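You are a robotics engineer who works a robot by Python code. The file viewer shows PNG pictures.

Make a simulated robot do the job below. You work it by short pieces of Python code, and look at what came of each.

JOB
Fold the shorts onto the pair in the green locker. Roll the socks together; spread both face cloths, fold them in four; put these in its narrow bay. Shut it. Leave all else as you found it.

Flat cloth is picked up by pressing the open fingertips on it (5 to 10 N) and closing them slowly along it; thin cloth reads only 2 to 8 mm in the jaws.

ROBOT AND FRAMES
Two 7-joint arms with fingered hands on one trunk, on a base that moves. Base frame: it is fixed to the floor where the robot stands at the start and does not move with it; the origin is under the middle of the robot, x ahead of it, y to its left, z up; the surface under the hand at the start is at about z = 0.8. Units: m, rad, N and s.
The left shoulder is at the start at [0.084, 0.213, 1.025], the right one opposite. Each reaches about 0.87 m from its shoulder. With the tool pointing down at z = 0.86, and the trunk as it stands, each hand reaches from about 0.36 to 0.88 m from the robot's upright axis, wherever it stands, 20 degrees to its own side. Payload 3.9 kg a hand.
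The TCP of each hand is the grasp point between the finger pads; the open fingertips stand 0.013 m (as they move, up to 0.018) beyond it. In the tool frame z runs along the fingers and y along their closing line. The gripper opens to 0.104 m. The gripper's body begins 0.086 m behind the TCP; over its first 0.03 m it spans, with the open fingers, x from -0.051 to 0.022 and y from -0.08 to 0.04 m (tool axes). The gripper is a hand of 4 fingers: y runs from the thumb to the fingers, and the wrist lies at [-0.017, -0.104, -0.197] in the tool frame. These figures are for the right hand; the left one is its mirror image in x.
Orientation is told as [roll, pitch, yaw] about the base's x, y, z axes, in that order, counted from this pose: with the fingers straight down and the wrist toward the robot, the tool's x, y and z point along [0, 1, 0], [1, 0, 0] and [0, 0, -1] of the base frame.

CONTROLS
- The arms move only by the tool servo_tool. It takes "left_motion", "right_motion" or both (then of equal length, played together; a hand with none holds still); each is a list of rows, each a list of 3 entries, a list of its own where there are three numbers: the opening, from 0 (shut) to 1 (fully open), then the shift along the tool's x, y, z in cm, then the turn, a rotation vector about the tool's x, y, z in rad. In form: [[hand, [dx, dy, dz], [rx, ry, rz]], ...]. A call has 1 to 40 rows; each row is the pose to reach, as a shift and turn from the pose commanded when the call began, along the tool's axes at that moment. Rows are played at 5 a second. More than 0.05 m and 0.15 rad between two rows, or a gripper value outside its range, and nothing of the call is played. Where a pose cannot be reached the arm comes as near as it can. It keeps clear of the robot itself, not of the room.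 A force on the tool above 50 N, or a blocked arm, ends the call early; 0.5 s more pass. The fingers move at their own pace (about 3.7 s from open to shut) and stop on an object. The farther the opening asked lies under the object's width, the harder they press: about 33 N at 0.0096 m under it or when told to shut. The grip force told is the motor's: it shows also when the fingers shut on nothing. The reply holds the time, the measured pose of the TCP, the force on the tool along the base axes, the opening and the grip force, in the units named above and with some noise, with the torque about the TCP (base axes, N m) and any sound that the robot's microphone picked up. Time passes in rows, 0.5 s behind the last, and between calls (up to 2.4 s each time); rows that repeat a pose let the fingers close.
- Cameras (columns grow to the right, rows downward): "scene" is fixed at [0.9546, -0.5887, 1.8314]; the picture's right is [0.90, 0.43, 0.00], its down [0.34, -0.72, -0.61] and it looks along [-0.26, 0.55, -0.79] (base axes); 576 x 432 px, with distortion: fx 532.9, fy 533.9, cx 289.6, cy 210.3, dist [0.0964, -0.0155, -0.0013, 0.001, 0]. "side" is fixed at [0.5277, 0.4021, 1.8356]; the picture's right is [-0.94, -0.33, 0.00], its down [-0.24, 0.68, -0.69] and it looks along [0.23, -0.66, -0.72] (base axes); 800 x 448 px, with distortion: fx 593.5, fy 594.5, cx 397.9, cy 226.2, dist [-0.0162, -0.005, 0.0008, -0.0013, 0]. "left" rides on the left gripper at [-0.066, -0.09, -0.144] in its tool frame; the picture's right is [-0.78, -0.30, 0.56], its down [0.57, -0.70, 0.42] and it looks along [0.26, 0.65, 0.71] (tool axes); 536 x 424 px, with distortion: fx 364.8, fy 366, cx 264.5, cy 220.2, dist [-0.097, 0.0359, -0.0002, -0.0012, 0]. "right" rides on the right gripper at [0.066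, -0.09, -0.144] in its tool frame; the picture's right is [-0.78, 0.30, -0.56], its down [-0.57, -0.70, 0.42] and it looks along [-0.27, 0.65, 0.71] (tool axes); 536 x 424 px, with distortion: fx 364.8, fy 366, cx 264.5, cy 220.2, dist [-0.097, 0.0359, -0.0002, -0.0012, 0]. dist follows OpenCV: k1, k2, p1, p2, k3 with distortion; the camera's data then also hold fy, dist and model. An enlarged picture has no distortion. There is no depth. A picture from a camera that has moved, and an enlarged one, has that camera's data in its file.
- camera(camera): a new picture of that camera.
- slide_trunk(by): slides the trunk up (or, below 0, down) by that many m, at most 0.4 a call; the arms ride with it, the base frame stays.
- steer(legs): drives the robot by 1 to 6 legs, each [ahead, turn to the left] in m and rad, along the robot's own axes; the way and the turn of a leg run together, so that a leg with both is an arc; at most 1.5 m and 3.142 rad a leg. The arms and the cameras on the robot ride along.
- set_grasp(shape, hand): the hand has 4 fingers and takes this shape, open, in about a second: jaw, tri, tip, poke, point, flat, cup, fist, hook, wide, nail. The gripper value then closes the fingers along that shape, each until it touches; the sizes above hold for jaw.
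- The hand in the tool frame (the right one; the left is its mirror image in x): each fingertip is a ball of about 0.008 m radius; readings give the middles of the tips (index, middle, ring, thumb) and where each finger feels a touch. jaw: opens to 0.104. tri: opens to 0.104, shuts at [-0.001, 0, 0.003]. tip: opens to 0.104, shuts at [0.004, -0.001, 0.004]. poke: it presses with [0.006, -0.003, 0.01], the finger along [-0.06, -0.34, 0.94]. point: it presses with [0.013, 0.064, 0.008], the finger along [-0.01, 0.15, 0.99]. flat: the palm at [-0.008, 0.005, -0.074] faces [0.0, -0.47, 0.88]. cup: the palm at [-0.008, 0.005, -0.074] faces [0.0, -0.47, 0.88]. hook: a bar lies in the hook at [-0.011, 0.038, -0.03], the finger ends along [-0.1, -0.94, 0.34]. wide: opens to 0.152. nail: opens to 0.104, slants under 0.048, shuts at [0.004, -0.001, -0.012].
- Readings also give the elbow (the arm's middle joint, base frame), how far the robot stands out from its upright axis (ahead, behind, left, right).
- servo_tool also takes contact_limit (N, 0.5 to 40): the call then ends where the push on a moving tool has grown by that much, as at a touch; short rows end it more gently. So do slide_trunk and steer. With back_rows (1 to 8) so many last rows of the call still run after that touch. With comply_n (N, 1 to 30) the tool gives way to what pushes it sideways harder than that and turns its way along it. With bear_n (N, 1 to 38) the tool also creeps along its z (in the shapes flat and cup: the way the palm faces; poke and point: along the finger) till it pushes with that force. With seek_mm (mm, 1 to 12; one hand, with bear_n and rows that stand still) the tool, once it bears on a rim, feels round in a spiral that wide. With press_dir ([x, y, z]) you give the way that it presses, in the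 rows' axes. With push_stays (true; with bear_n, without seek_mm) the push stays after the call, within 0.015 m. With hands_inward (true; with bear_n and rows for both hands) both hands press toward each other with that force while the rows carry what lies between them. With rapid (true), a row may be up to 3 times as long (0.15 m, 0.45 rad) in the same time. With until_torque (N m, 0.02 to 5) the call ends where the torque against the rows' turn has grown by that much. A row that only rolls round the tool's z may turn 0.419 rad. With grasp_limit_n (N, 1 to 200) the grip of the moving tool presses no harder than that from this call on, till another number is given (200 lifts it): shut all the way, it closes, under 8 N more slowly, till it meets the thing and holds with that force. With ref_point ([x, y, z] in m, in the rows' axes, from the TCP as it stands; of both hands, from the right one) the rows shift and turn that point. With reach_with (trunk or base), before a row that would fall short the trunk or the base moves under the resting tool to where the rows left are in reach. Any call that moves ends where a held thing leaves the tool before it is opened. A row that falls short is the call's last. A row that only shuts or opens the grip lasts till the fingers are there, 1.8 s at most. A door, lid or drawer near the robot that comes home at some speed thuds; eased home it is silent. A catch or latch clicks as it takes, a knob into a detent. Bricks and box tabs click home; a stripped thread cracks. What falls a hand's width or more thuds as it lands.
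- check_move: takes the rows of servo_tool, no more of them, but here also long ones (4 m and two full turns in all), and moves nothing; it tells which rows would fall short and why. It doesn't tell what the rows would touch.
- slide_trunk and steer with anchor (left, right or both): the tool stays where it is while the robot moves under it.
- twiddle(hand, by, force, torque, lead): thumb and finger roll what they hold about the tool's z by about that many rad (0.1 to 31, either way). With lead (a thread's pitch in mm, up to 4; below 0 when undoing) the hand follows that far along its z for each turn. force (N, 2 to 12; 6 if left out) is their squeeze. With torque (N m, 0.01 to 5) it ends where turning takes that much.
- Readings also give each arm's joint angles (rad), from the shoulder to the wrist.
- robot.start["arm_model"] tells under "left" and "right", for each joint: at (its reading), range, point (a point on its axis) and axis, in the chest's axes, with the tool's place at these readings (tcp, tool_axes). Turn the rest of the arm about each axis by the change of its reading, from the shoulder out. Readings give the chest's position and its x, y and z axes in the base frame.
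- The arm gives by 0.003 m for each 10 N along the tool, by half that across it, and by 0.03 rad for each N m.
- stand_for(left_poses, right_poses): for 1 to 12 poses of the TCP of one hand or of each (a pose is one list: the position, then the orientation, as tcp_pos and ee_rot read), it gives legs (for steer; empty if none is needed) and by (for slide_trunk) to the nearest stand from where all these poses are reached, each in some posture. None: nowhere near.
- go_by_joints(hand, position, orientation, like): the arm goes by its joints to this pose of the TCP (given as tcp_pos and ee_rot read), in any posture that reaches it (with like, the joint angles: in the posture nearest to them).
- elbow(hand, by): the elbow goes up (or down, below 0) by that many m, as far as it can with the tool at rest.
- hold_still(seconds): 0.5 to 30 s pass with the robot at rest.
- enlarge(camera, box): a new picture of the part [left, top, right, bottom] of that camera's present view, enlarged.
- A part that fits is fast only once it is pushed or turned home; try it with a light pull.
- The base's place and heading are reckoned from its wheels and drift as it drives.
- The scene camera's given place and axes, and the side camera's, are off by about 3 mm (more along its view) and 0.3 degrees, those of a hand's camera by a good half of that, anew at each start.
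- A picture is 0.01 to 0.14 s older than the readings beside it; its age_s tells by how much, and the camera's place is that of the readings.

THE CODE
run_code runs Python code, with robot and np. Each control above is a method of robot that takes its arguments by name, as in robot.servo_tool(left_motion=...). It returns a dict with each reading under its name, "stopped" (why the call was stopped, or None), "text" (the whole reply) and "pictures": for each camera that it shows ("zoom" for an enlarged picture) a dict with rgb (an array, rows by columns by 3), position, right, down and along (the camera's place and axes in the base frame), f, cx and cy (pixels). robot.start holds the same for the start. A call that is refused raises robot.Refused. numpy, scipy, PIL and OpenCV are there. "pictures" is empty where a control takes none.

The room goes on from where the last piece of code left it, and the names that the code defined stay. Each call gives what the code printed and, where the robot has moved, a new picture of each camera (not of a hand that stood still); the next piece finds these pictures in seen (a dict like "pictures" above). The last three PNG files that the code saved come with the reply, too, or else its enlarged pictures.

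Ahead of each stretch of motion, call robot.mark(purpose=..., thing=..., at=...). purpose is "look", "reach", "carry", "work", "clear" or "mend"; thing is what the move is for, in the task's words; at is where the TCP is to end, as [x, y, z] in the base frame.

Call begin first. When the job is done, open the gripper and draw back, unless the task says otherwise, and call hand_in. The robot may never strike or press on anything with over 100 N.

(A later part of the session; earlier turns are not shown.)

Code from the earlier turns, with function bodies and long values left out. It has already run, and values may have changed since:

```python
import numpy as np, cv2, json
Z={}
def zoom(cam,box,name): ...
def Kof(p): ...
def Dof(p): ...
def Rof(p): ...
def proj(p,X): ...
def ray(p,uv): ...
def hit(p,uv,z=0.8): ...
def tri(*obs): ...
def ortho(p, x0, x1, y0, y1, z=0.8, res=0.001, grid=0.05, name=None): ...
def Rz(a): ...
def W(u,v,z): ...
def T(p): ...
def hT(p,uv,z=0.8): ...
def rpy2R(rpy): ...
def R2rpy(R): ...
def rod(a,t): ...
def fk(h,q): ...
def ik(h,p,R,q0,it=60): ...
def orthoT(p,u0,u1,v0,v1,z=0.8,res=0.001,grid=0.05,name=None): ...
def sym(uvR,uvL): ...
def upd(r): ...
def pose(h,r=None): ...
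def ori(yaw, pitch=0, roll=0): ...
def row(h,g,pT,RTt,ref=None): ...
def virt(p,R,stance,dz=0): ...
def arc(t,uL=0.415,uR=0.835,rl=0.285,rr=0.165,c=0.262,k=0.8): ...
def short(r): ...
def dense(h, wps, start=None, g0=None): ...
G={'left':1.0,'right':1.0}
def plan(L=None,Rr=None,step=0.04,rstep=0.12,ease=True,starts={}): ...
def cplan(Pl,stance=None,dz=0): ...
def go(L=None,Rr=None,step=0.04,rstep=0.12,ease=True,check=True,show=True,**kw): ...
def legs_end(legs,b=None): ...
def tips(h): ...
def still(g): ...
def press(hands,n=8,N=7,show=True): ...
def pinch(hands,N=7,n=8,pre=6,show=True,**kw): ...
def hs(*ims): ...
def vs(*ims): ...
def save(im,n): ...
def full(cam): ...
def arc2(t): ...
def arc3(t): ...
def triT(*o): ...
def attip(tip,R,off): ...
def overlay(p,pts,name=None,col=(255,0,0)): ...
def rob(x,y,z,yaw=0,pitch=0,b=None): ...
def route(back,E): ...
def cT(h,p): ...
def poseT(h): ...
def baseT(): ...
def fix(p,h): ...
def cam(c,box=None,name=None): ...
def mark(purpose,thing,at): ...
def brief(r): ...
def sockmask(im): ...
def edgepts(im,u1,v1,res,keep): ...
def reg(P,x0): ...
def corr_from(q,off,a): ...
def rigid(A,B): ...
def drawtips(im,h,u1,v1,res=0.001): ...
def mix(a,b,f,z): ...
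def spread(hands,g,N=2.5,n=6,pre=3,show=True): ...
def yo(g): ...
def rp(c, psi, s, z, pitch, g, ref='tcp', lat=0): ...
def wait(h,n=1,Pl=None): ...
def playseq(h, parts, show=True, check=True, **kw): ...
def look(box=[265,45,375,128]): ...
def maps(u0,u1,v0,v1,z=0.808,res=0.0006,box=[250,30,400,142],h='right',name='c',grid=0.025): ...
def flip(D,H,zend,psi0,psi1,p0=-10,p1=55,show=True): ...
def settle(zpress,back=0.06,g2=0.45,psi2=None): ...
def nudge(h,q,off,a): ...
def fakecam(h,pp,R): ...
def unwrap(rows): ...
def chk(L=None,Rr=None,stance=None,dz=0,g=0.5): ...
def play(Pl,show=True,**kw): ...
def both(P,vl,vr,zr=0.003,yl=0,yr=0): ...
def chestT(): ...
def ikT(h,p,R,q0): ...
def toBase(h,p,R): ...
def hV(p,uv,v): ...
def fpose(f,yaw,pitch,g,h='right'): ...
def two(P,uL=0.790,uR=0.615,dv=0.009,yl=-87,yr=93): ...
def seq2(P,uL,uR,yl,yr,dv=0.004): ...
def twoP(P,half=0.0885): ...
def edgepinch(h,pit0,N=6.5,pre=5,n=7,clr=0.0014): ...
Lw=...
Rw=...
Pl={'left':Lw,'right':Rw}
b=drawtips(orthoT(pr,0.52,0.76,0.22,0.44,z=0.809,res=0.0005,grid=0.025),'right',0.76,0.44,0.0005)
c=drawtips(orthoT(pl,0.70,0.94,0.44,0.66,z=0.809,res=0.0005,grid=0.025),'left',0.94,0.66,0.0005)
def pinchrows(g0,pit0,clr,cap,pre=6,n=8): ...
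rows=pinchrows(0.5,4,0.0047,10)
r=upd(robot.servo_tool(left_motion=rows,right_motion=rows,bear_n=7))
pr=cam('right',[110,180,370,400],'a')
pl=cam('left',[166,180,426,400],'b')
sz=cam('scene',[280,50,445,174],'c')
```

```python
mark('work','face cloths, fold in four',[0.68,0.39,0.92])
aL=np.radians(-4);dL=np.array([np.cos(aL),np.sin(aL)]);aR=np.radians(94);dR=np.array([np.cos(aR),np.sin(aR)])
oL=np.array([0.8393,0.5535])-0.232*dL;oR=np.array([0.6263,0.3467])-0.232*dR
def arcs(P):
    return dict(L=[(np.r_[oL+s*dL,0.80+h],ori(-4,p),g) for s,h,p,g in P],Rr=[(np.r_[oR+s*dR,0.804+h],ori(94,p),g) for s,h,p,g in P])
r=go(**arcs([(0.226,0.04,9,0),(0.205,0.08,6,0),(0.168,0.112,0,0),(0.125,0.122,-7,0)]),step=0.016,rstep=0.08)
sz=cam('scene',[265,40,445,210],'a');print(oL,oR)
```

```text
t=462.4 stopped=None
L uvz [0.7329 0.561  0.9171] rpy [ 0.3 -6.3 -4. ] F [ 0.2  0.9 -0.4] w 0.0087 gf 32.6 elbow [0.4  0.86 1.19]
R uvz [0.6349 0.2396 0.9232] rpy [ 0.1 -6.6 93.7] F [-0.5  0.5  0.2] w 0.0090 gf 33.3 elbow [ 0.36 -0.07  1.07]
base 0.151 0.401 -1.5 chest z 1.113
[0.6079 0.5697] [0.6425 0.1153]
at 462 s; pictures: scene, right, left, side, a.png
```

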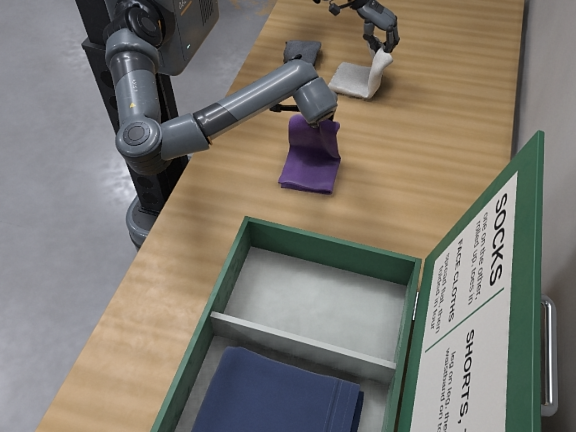

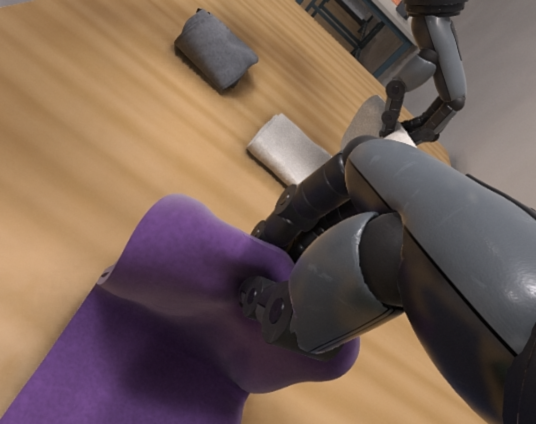

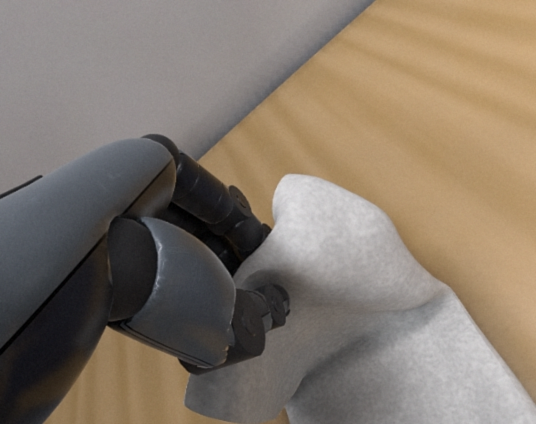

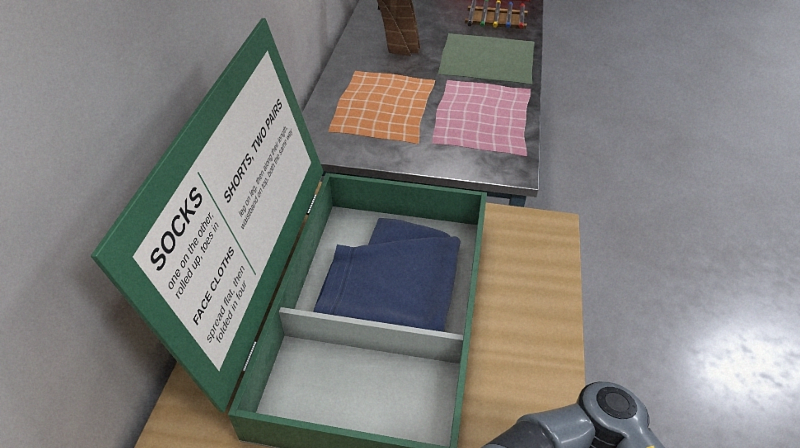

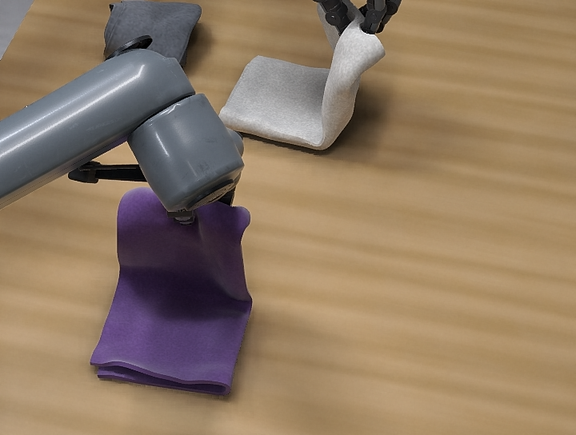

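```python
sz=Z['a'];pr=cam('right');pl=cam('left')
for n,uv,z in [('P near-right top',(91,362),0.81),('P near-right bottom',(97,377),0.803),('P far-right',(231,393),0.806),('P kink far',(252,305),0.808),('P kink near',(120,268),0.812),('W near-right',(219,123),0.808),('W near-left',(259,57),0.808),('W kink right',(326,149),0.806)]:
    print(n,np.round(hT(sz,uv,z),3))
print('right cam W',np.round(hT(pr,(247,149),0.808),3),np.round(hT(pr,(281,113),0.806),3),'P kink near',np.round(hT(pr,(97,284),0.808),3),'far',np.round(hT(pr,(248,394),0.81),3))
print('left cam kink right',np.round(hT(pl,(450,289),0.81),3),'left',np.round(hT(pl,(286,407),0.808),3))
cam('scene',[315,30,415,110],'b');
```

```text
P near-right top [0.577 0.108 0.81 ]
P near-right bottom [0.586 0.097 0.803]
P far-right [0.716 0.113 0.806]
P kink far [0.709 0.229 0.808]
P kink near [0.568 0.236 0.812]
W near-right [0.608 0.492 0.808]
W near-left [0.625 0.622 0.808]
W kink right [0.733 0.485 0.806]
right cam W [0.602 0.499 0.808] [0.614 0.635 0.806] P kink near [0.568 0.253 0.808] far [0.706 0.246 0.81 ]
left cam kink right [0.732 0.488 0.81 ] left [0.728 0.631 0.808]
at 462 s; pictures: b.png
```

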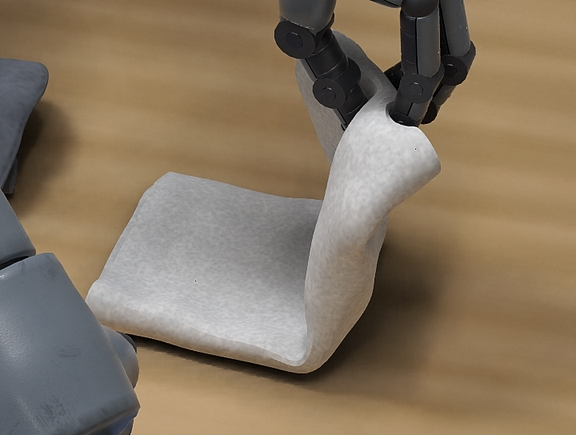

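```python
P=[(0.116,0.095,-11,0),(0.095,0.066,-17,0),(0.062,0.046,-22,0)]
D=dict(L=[(np.r_[oL+(s-0.002)*dL,0.80+h],ori(-4,p),g) for s,h,p,g in P],Rr=[(np.r_[oR+(s+0.006)*dR+[0.002,0],0.804+h],ori(94,p),g) for s,h,p,g in P])
r=go(**D,step=0.013,rstep=0.08)
sz=cam('scene',[265,40,445,210],'a');pr=cam('right',[60,130,400,424],'b');pl=cam('left',[160,130,500,424],'c')
```

```text
t=464.9 stopped=None
L uvz [0.6677 0.5654 0.8464] rpy [ -0.1 -21.8  -4.3] F [0.2 0.8 0.1] w 0.0084 gf 32.7 elbow [0.37 0.88 1.14]
R uvz [0.6396 0.1829 0.8495] rpy [  0.3 -21.9  93.8] F [-0.3  1.2  0. ] w 0.0090 gf 32.4 elbow [ 0.33 -0.08  1.03]
base 0.151 0.401 -1.5 chest z 1.113
at 465 s; pictures: scene, right, left, side, a.png, b.png, c.png
```

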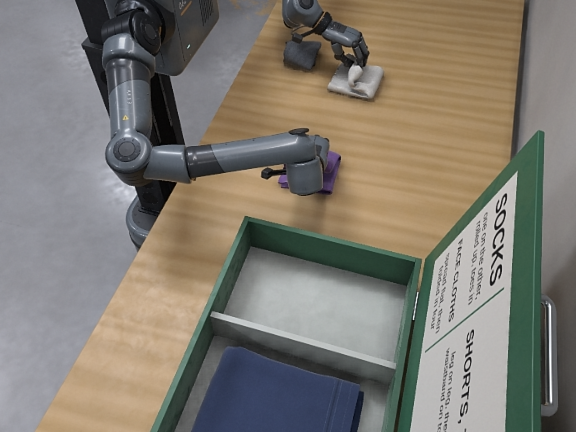

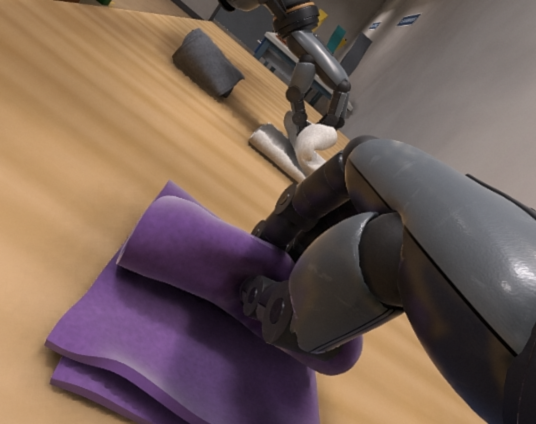

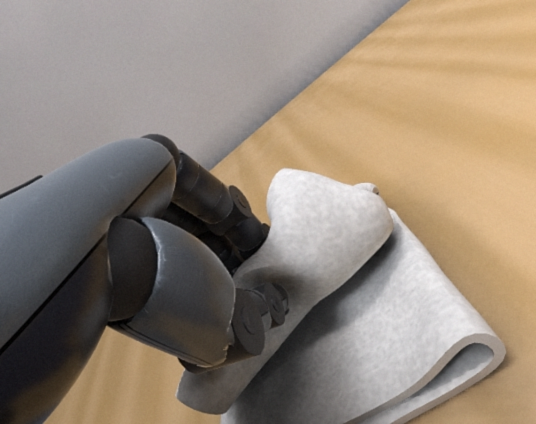

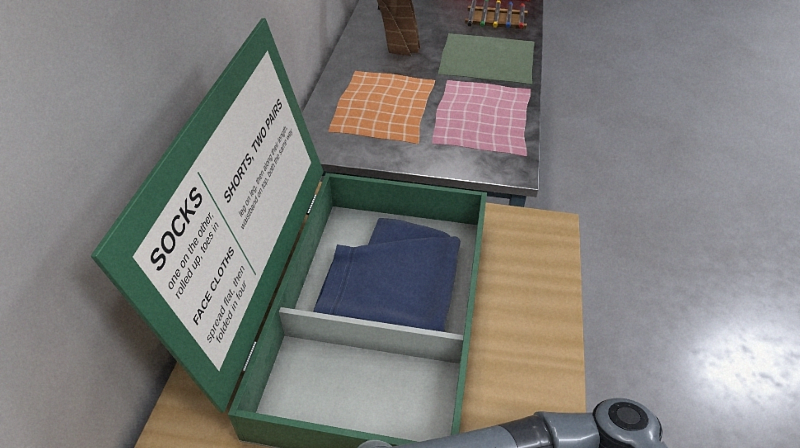

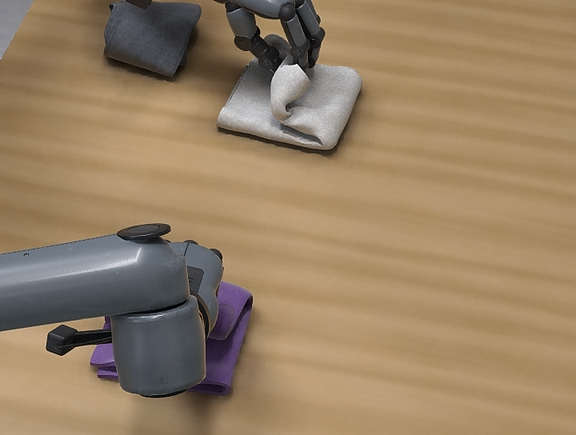

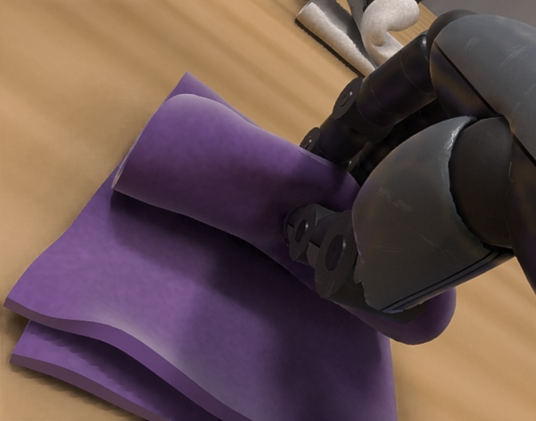

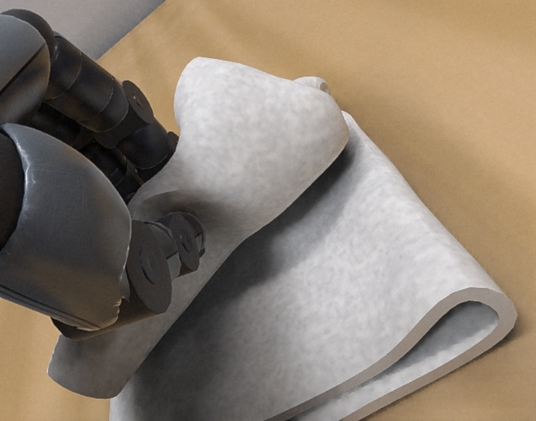

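```python
sz=Z['a'];pr=cam('right');pl=cam('left')
for n,uv,z in [('P far-right',(231,393),0.806),('P fold far',(252,293),0.818),('W near-right',(219,123),0.808),('W fold right',(335,147),0.812),('W fold left',(362,75),0.812)]:
    print(n,np.round(hT(sz,uv,z),3))
print('right cam P fold near',np.round(hT(pr,(168,180),0.814),3),'ends',np.round(hT(pr,(46,342),0.81),3),np.round(hT(pr,(50,382),0.802),3))
print('left cam W end',np.round(hT(pl,(505,357),0.808),3))
cam('scene',[322,50,392,103],'b');cam('right',[230,100,360,200],'c');
```

```text
P far-right [0.716 0.113 0.806]
P fold far [0.707 0.235 0.818]
W near-right [0.608 0.492 0.808]
W fold right [0.743 0.484 0.812]
W fold left [0.748 0.618 0.812]
right cam P fold near [0.565 0.278 0.814] ends [0.574 0.129 0.81 ] [0.584 0.121 0.802]
left cam W end [0.604 0.498 0.808]
at 465 s; pictures: b.png, c.png
```

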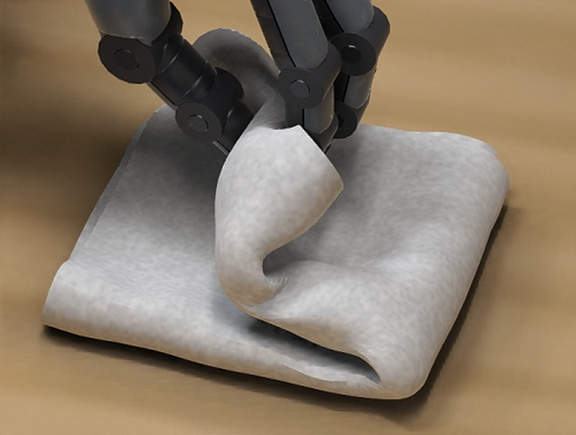

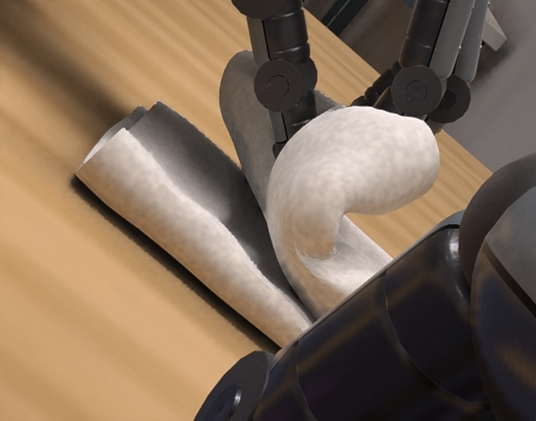

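```python
mark('clear','face cloths',[0.62,0.34,0.89])
P=[(0.052,0.048,-25,0),(0.042,0.049,-27,0),(0.038,0.048,-27,0.12),(0.032,0.048,-26,0.24),(0.022,0.049,-23,0.34),(0.008,0.053,-19,0.4),(-0.004,0.065,-14,0.45),(-0.008,0.09,-8,0.5)]
Pl={'left':[(np.r_[oL+(s-0.002)*dL,0.80+h],ori(-4,p),g) for s,h,p,g in P],'right':[(np.r_[oR+(s+0.008)*dR+[0.002,0],0.804+h],ori(94,p),g) for s,h,p,g in P]}
c=cplan(Pl);print(c)
if not c:r=play(Pl)
sz=cam('scene',[265,40,445,210],'a');cam('scene',[312,45,402,113],'b');
```

```text
L:row 7, 8 (row 7: the arm would meet the robot's body; short by 0.013 m and 0.07 rad; another posture of the ar
at 465 s; pictures: scene, side, a.png, b.png
```

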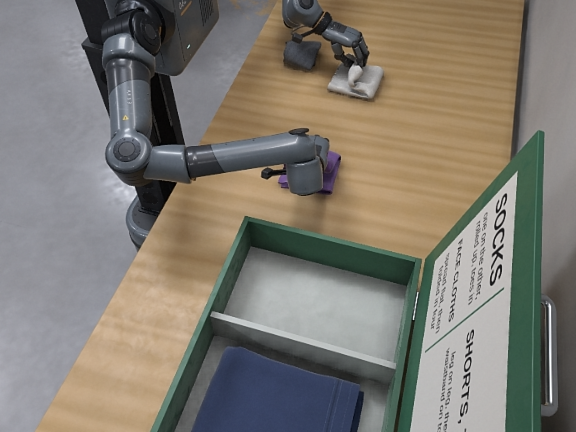

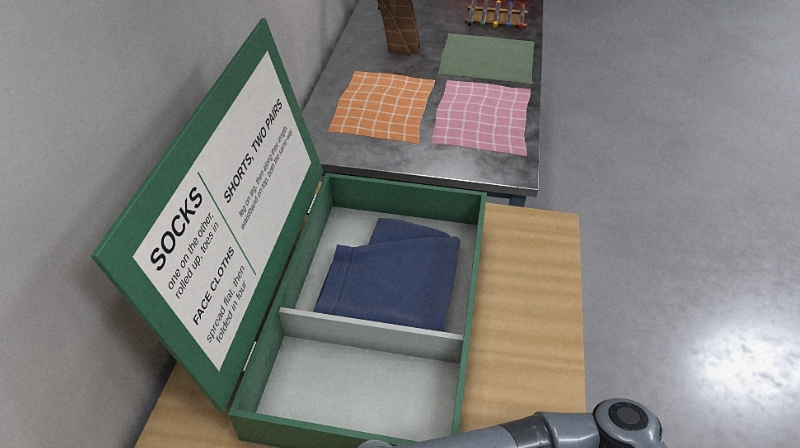

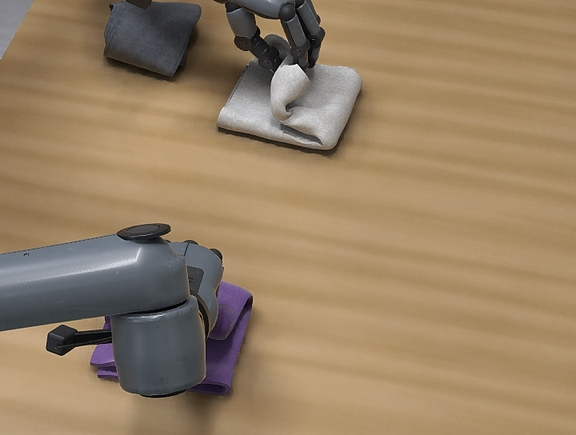

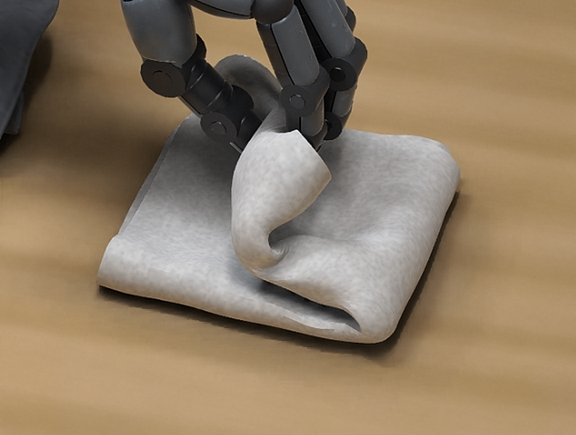

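```python
PL=[(0.052,0.048,-24,0,-4),(0.042,0.049,-25,0,-4),(0.038,0.048,-24,0.12,-4),(0.032,0.048,-21,0.24,-5),(0.022,0.049,-16,0.34,-7),(0.010,0.053,-10,0.4,-11),(0.002,0.066,-5,0.45,-16),(0.002,0.09,0,0.5,-22)]
Pl={'left':[(np.r_[oL+(s-0.002)*dL,0.80+h],ori(y,p),g) for s,h,p,g,y in PL],'right':[(np.r_[oR+(s+0.008)*dR+[0.002,0],0.804+h],ori(94,p),g) for s,h,p,g in P]}
c=cplan(Pl);print(c)
if not c:r=play(Pl)
sz=cam('scene',[265,40,445,210],'a');cam('scene',[312,45,402,113],'b');
```

```text
t=467.0 stopped=None
L uvz [0.6211 0.569  0.8506] rpy [ -0.  -12.   -9.9] F [ 0.3  0.9 -0.1] w 0.0408 gf 0.1 elbow [0.36 0.86 1.22]
R uvz [0.6433 0.1315 0.8574] rpy [ -0.2 -19.2  94.2] F [-0.5  1.   0.2] w 0.0402 gf 0.0 elbow [ 0.32 -0.08  1.04]
base 0.151 0.401 -1.5 chest z 1.113
left hand out of reach, approached as far as the arm can: row 6 (row 6: joint 3, 4 at its end (1 is at the shoulder); short by 0.005 m and 0.035 rad)
at 467 s; pictures: scene, right, left, side, a.png, b.png
```

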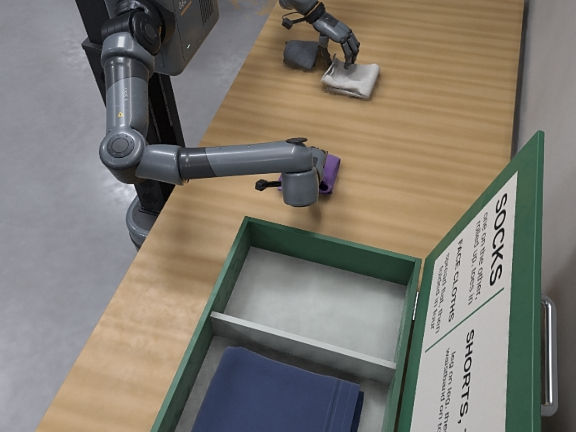

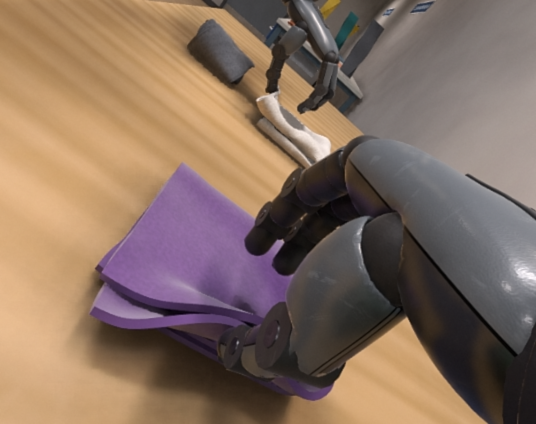

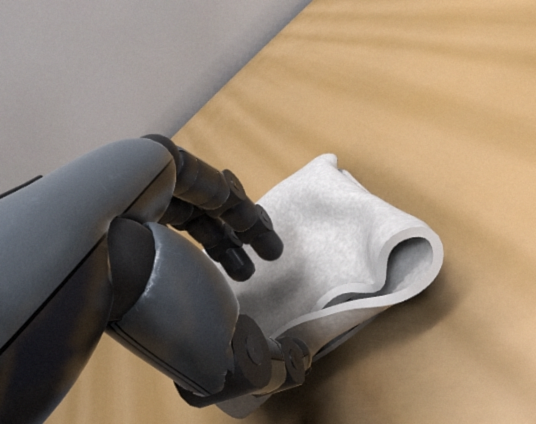

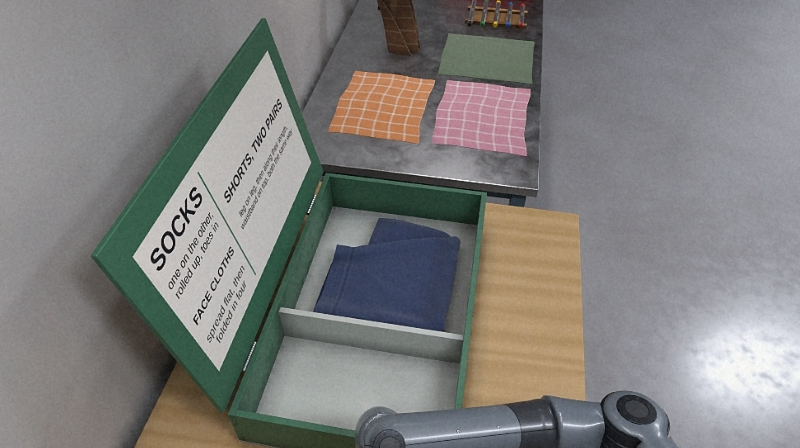

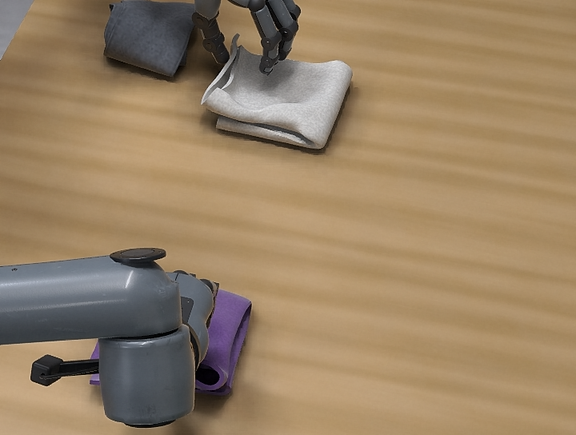

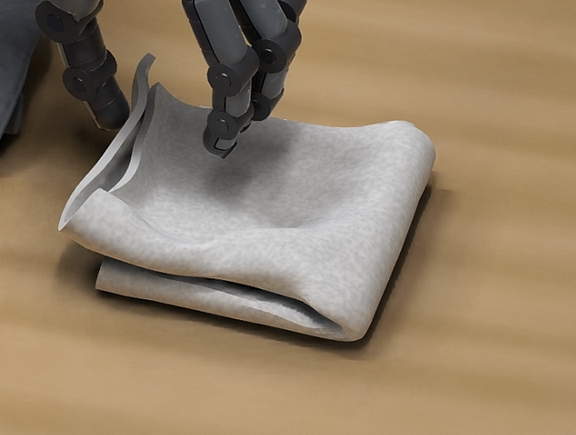

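```python
G['left']=G['right']=0.4
PL=[((0.622,0.569,0.851),-12,-10,0.55),((0.622,0.569,0.851),-15,-7,0.7),((0.623,0.569,0.854),-19,-4,0.8),((0.626,0.569,0.868),-24,-1,0.8),((0.633,0.567,0.89),-29,0,0.75),((0.64,0.565,0.91),-33,0,0.7)]
PR=[((0.6435,0.126,0.857),94,-17,0.52),((0.644,0.119,0.858),94,-14,0.62),((0.644,0.113,0.862),93,-11,0.7),((0.644,0.112,0.876),92,-7,0.7),((0.644,0.118,0.896),90,-3,0.7),((0.644,0.126,0.914),88,0,0.7)]
Pl={'left':[(np.array(p),ori(y,q),g) for p,y,q,g in PL],'right':[(np.array(p),ori(y,q),g) for p,y,q,g in PR]}
c=cplan(Pl);print(c)
if not c:r=play(Pl)
sz=cam('scene',[265,40,445,210],'a');cam('scene',[312,45,402,113],'b');print([l for l in r['text'].split('\n') if 'joint angles' in l])
```

```text
t=468.7 stopped=None
L uvz [0.6396 0.5652 0.9103] rpy [ -0.1  -0.4 -32.8] F [-0.2  1.  -0.3] w 0.0732 gf 0.1 elbow [0.33 0.87 1.24]
R uvz [0.6439 0.1255 0.914 ] rpy [ 0.   0.5 87.9] F [0.4 0.5 0.1] w 0.0732 gf 0.1 elbow [ 0.32 -0.09  1.09]
base 0.151 0.401 -1.5 chest z 1.113
['left_joint angles: [2.028, 1.684, -2.297, 2.482, 0.998, -0.55, 0.885]', 'right_joint angles: [0.625, 1.388, -0.471, 1.902, 2.044, -1.354, -0.984]']
at 469 s; pictures: scene, right, left, side, a.png, b.png
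```

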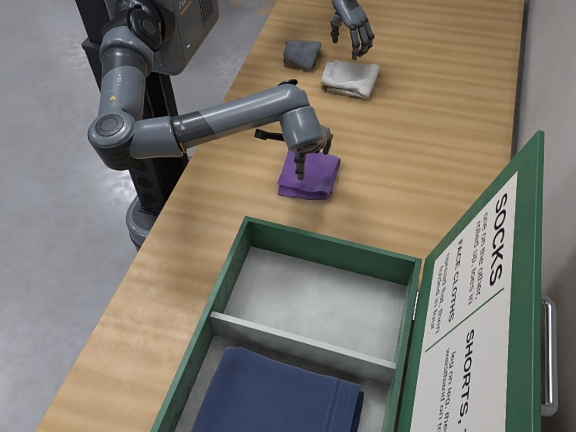

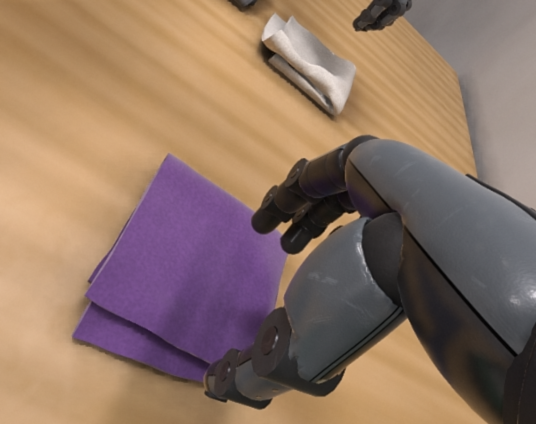

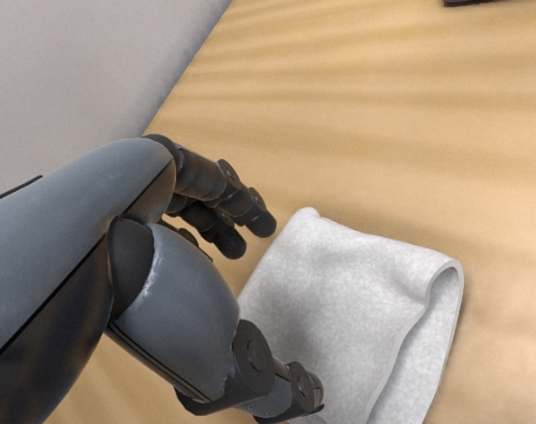

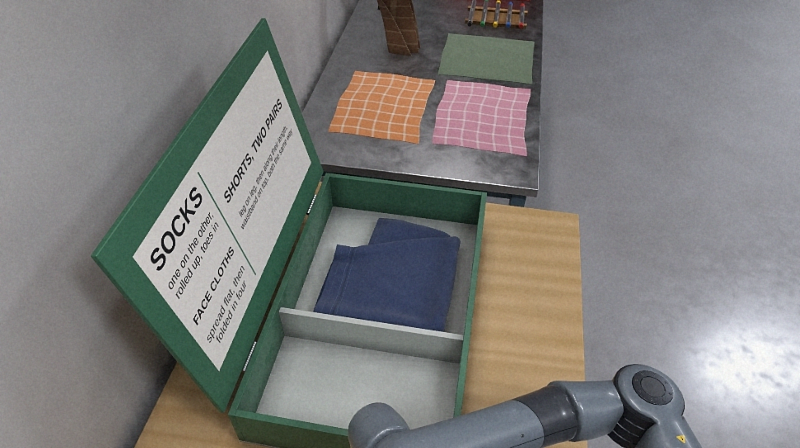

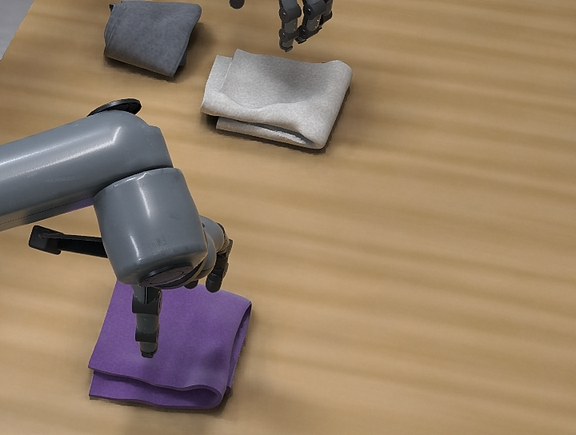

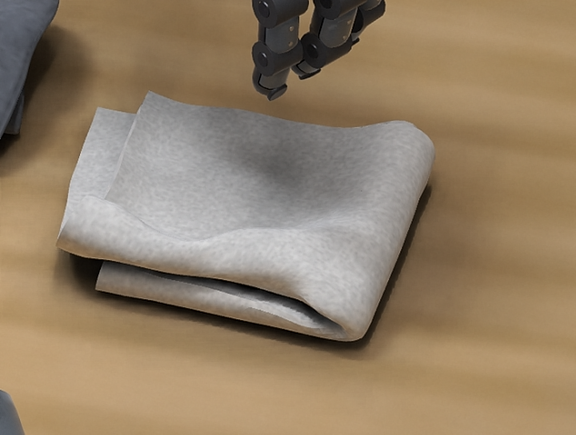

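```python
sz=Z['a'];zb=Z['b'];pr=cam('right');pl=cam('left')
print('P top',triT((pr,(86,293)),(sz,(89,368))),'\nP third',triT((pr,(72,337)),(sz,(89,395))),'\nP fold near',triT((pr,(168,153)),(sz,(118,280))))
for n,uv,z in [('W third right',(57,243),0.83),('W third left',(98,108),0.822),('W top left',(149,92),0.826),('W lower right',(97,285),0.806),('W fold right',(362,335),0.81),('W fold left',(432,145),0.818)]:
    print(n,np.round(hT(zb,uv,z),3))
s2=cam('scene',[190,30,445,400]);save(orthoT(s2,0.40,1.0,-0.36,0.74,z=0.812,res=0.0012,grid=0.05),'a')
cam('right',[50,130,330,400],'b');cam('right',[230,0,380,125],'c');
```

```text
P top (array([0.5727, 0.125 , 0.7823]), array([0.0038, 0.0038])) 
P third (array([0.5813, 0.0962, 0.7761]), array([0.0034, 0.0034])) 
P fold near (array([0.5653, 0.2536, 0.794 ]), array([0.0129, 0.0129]))
W third right [0.588 0.482 0.83 ]
W third left [0.58  0.592 0.822]
W top left [0.601 0.606 0.826]
W lower right [0.607 0.488 0.806]
W fold right [0.73  0.484 0.81 ]
W fold left [0.735 0.615 0.818]
at 469 s; pictures: a.png, b.png, c.png
```

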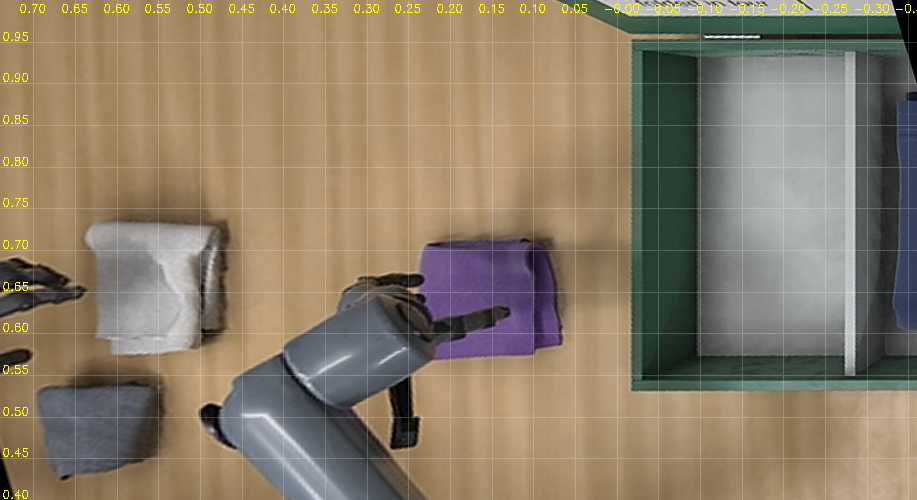

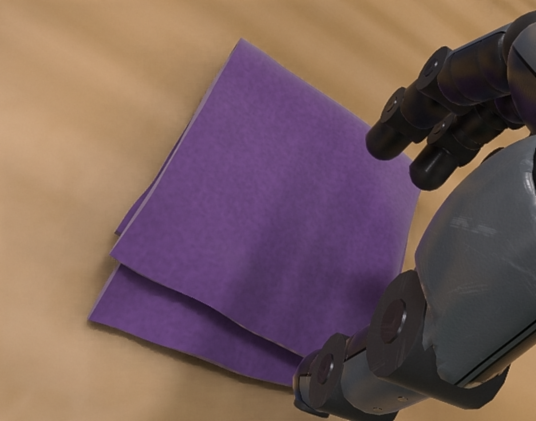

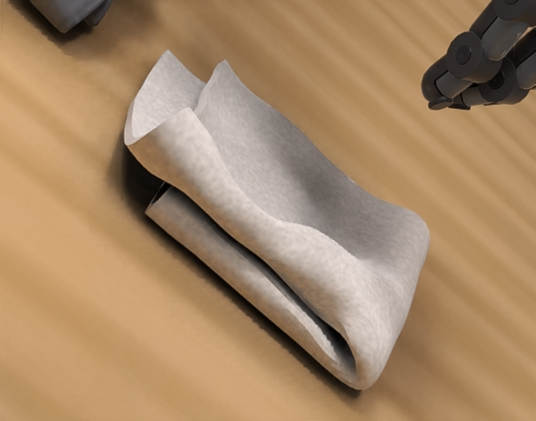

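```python
def tryR(P,stance=None,dz=0):
    r=chk(None,[(np.array(p),ori(y,q)) for p,y,q in P],stance=stance,dz=dz,g=0)
    s=r.get('right hand would fall short');return s if s else ('REF' if 'REFUSED' in r['text'] else 'ok')
pre=[((0.64,0.22,0.82),94,5),((0.66,0.15,1.05),70,0),((0.78,-0.1,1.07),25,-5)]
for yaw,p0 in ((0,-10),(0,-20),(-10,-15)):
  for dz in (0,-0.06):
    P=pre+[((0.885,-0.2,1.04),yaw,p0),((0.895,-0.2,0.96),yaw,p0),((0.85,-0.2,0.89),yaw,-20),((0.78,-0.2,0.845),yaw,-20)]
    print(yaw,p0,dz,str(tryR(P,baseT(),dz))[:250])
```

```text
0 -10 0 row 4, 5 (row 4: the arm is stretched; short by 0.021 m and 0.052 rad; another posture of the arm reaches the last pose; with reach_with the robot looks for a place from which the rows are in reach)
0 -10 -0.06 row 4, 5 (row 4: the arm is stretched; short by 0.042 m and 0.122 rad; another posture of the arm reaches the last pose; with reach_with the robot looks for a place from which the rows are in reach)
0 -20 0 ok
0 -20 -0.06 ok
-10 -15 0 ok
-10 -15 -0.06 ok
at 469 s; pictures: scene, side
```

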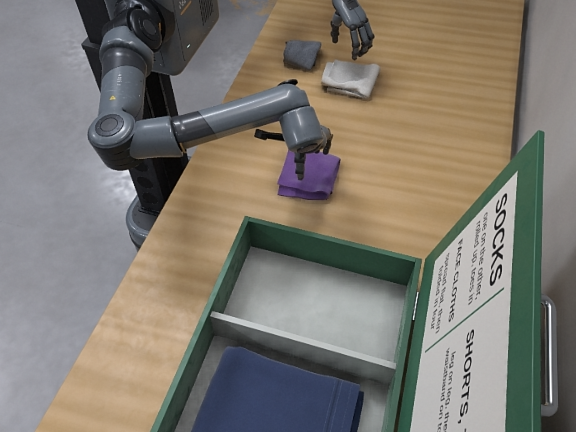

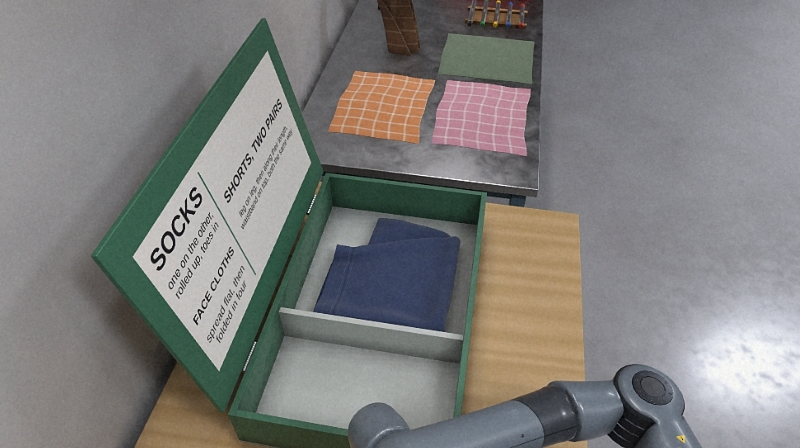

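```python
mark('reach','purple face cloth, at its fold',[0.635,0.238,0.86])
r=go(L=[(np.array([0.60,0.59,0.925]),ori(-55),0.8),(np.array([0.52,0.615,0.925]),ori(-85),1.0)],
     Rr=[(np.array([0.64,0.20,0.90]),ori(88,4),0.56),(np.array([0.636,0.238,0.862]),ori(88,8),0.52)],step=0.025,rstep=0.11)
pr=cam('right');pl=cam('left')
b=drawtips(orthoT(pr,0.52,0.76,0.10,0.34,z=0.815,res=0.0005,grid=0.025),'right',0.76,0.34,0.0005)
save(b,'a');cam('left',[130,150,460,424],'b');cam('scene',[262,20,342,80],'c');print([l for l in r['text'].split('\n') if 'joint angles' in l])
```

```text
t=471.3 stopped=None
L uvz [0.5207 0.615  0.9256] rpy [ -0.1   0.  -85.1] F [ 0.7  0.9 -0.6] w 0.1008 gf 0.0 elbow [0.23 0.9  1.15]
R uvz [0.6359 0.2388 0.863 ] rpy [-0.   7.5 88.3] F [-0.3  0.1  0.5] w 0.0546 gf 0.0 elbow [ 0.38 -0.06  1.06]
base 0.151 0.401 -1.5 chest z 1.113
['left_joint angles: [2.543, 2.204, -2.571, 2.506, 2.047, -1.086, -0.834]', 'right_joint angles: [0.77, 1.173, -0.738, 2.068, 1.686, -1.26, -0.639]']
at 471 s; pictures: scene, right, left, side, a.png, b.png, c.png
```

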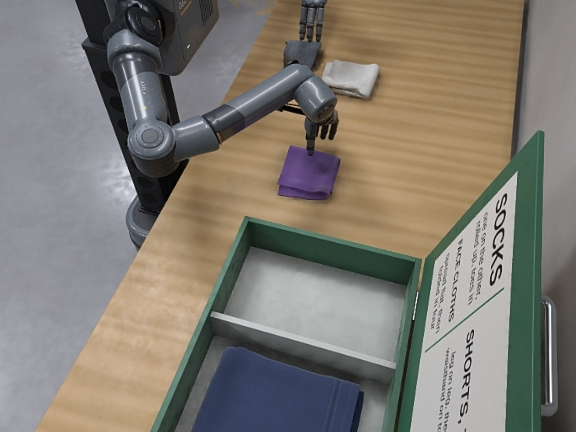

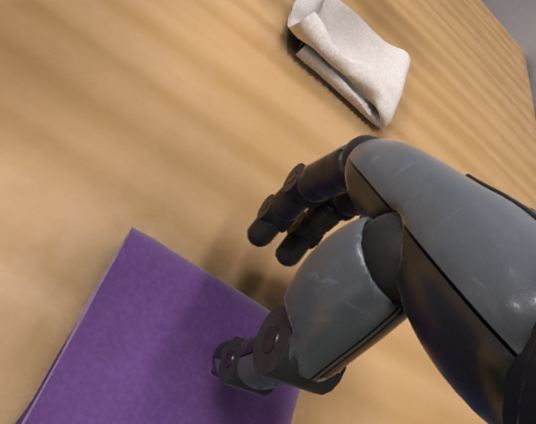

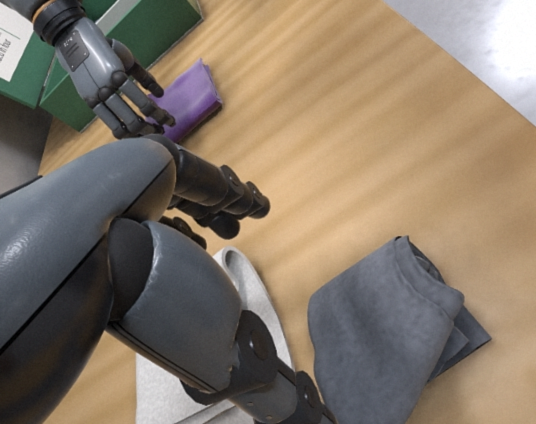

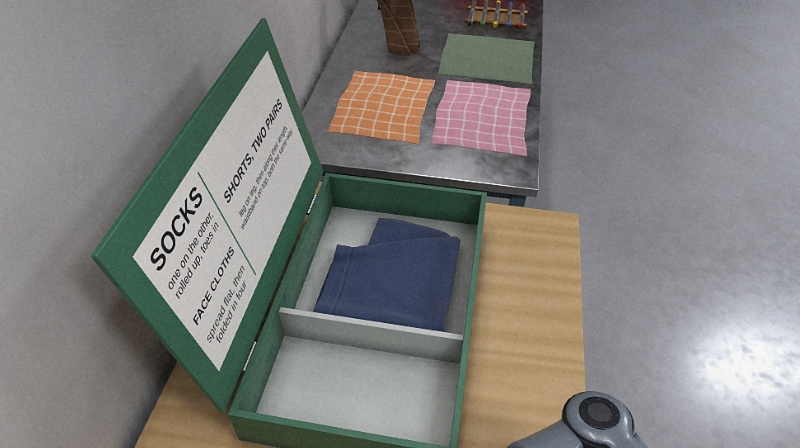

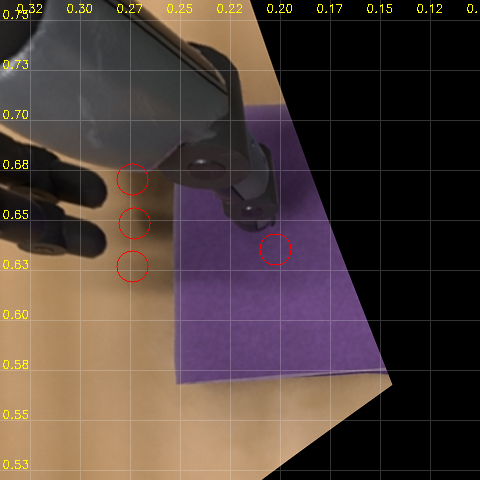

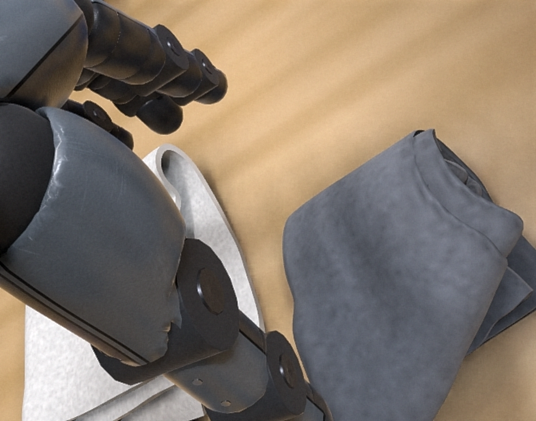

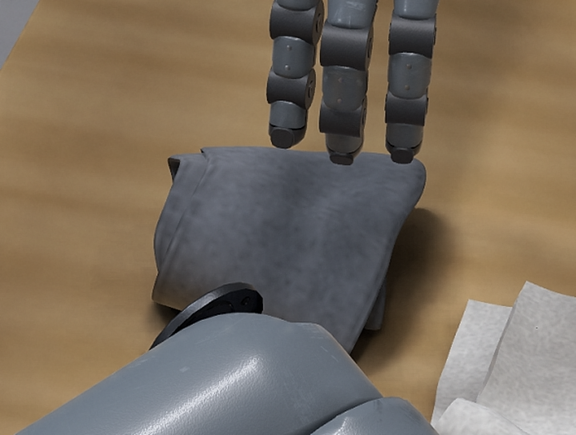

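```python
r=go(Rr=[(np.array([0.634,0.2335,0.845]),ori(90,8.8),0.5),(np.array([0.634,0.2325,0.828]),ori(90,8.8),0.5)],step=0.012,show=False)
rows=pinchrows(0.5,8.8,0.0104,15)
r=upd(robot.servo_tool(right_motion=rows,bear_n=7));brief(r)
if not r['stopped']:G['right']=0.0
pr=cam('right',[70,170,370,424],'a');pl=cam('left',[110,30,250,160],'b');sz=cam('scene',[262,125,362,205],'c')
```

```text
t=476.5 stopped=None
L uvz [0.5196 0.6152 0.9255] rpy [ -0.1   0.  -85. ] F [0.3 1.  0. ] w 0.1008 gf 0.0 elbow [0.22 0.9  1.16]
R uvz [0.6345 0.2325 0.8217] rpy [-0.2 14.9 89.6] F [1.1 1.9 7.9] w 0.0117 gf 33.5 elbow [ 0.39 -0.05  1.04]
base 0.151 0.401 -1.5 chest z 1.113
at 477 s; pictures: scene, right, side, a.png, b.png, c.png
```

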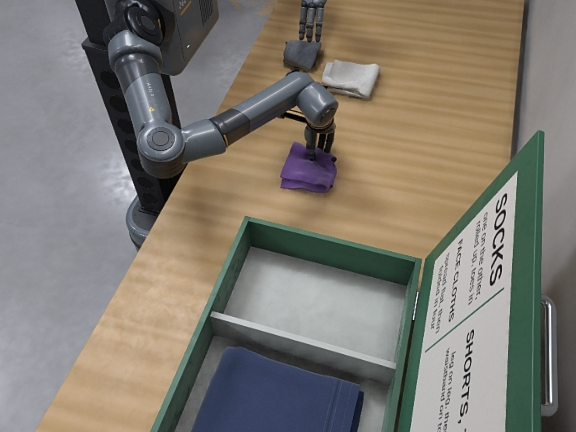

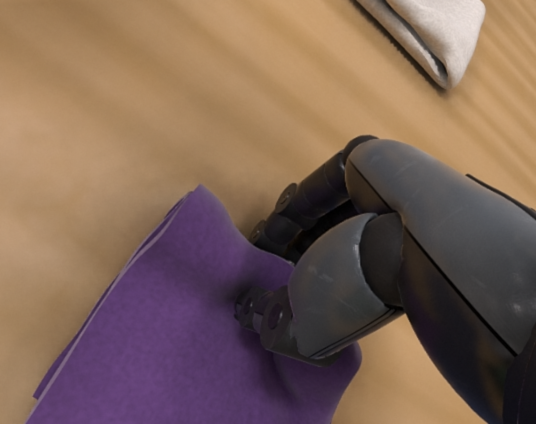

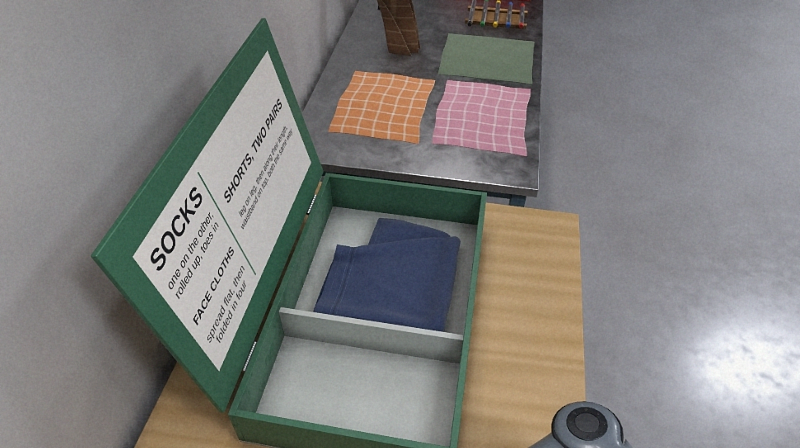

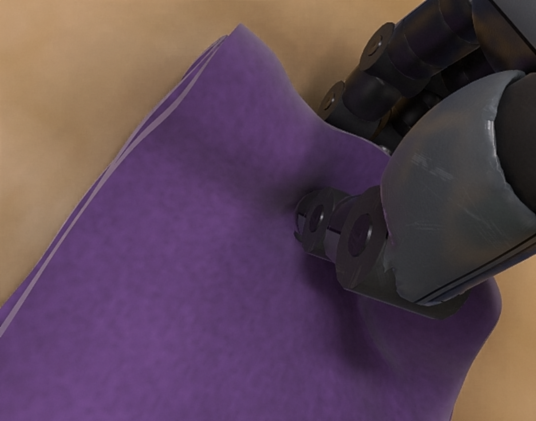

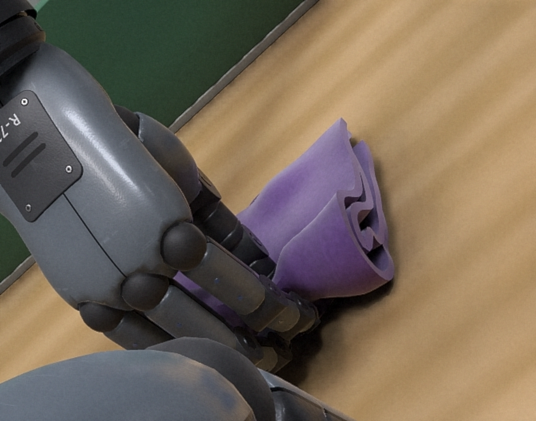

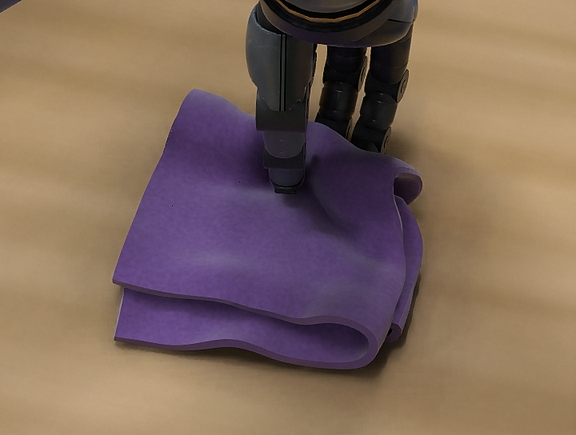

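```python
mark('carry','purple face cloth to the narrow bay',[0.72,-0.2,0.845])
r=go(Rr=[(np.array([0.634,0.228,0.85]),ori(90,15),0),(np.array([0.636,0.20,0.92]),ori(85,13),0),(np.array([0.645,0.14,1.0]),ori(62,10),0)],step=0.02,rstep=0.1)
pl=cam('left',[90,0,270,160],'b');sz=cam('scene',[250,100,390,205],'c')
```

```text
t=479.6 stopped=None
L uvz [0.5204 0.6145 0.9254] rpy [ -0.2   0.1 -85.1] F [-0.1  0.7  0.2] w 0.1008 gf 0.0 elbow [0.22 0.9  1.16]
R uvz [0.6454 0.1392 0.9976] rpy [ 0.  10.3 62.2] F [-0.3  0.5  0.1] w 0.0084 gf 33.0 elbow [ 0.33 -0.09  1.14]
base 0.151 0.401 -1.5 chest z 1.113
at 480 s; pictures: scene, right, side, b.png, c.png
```

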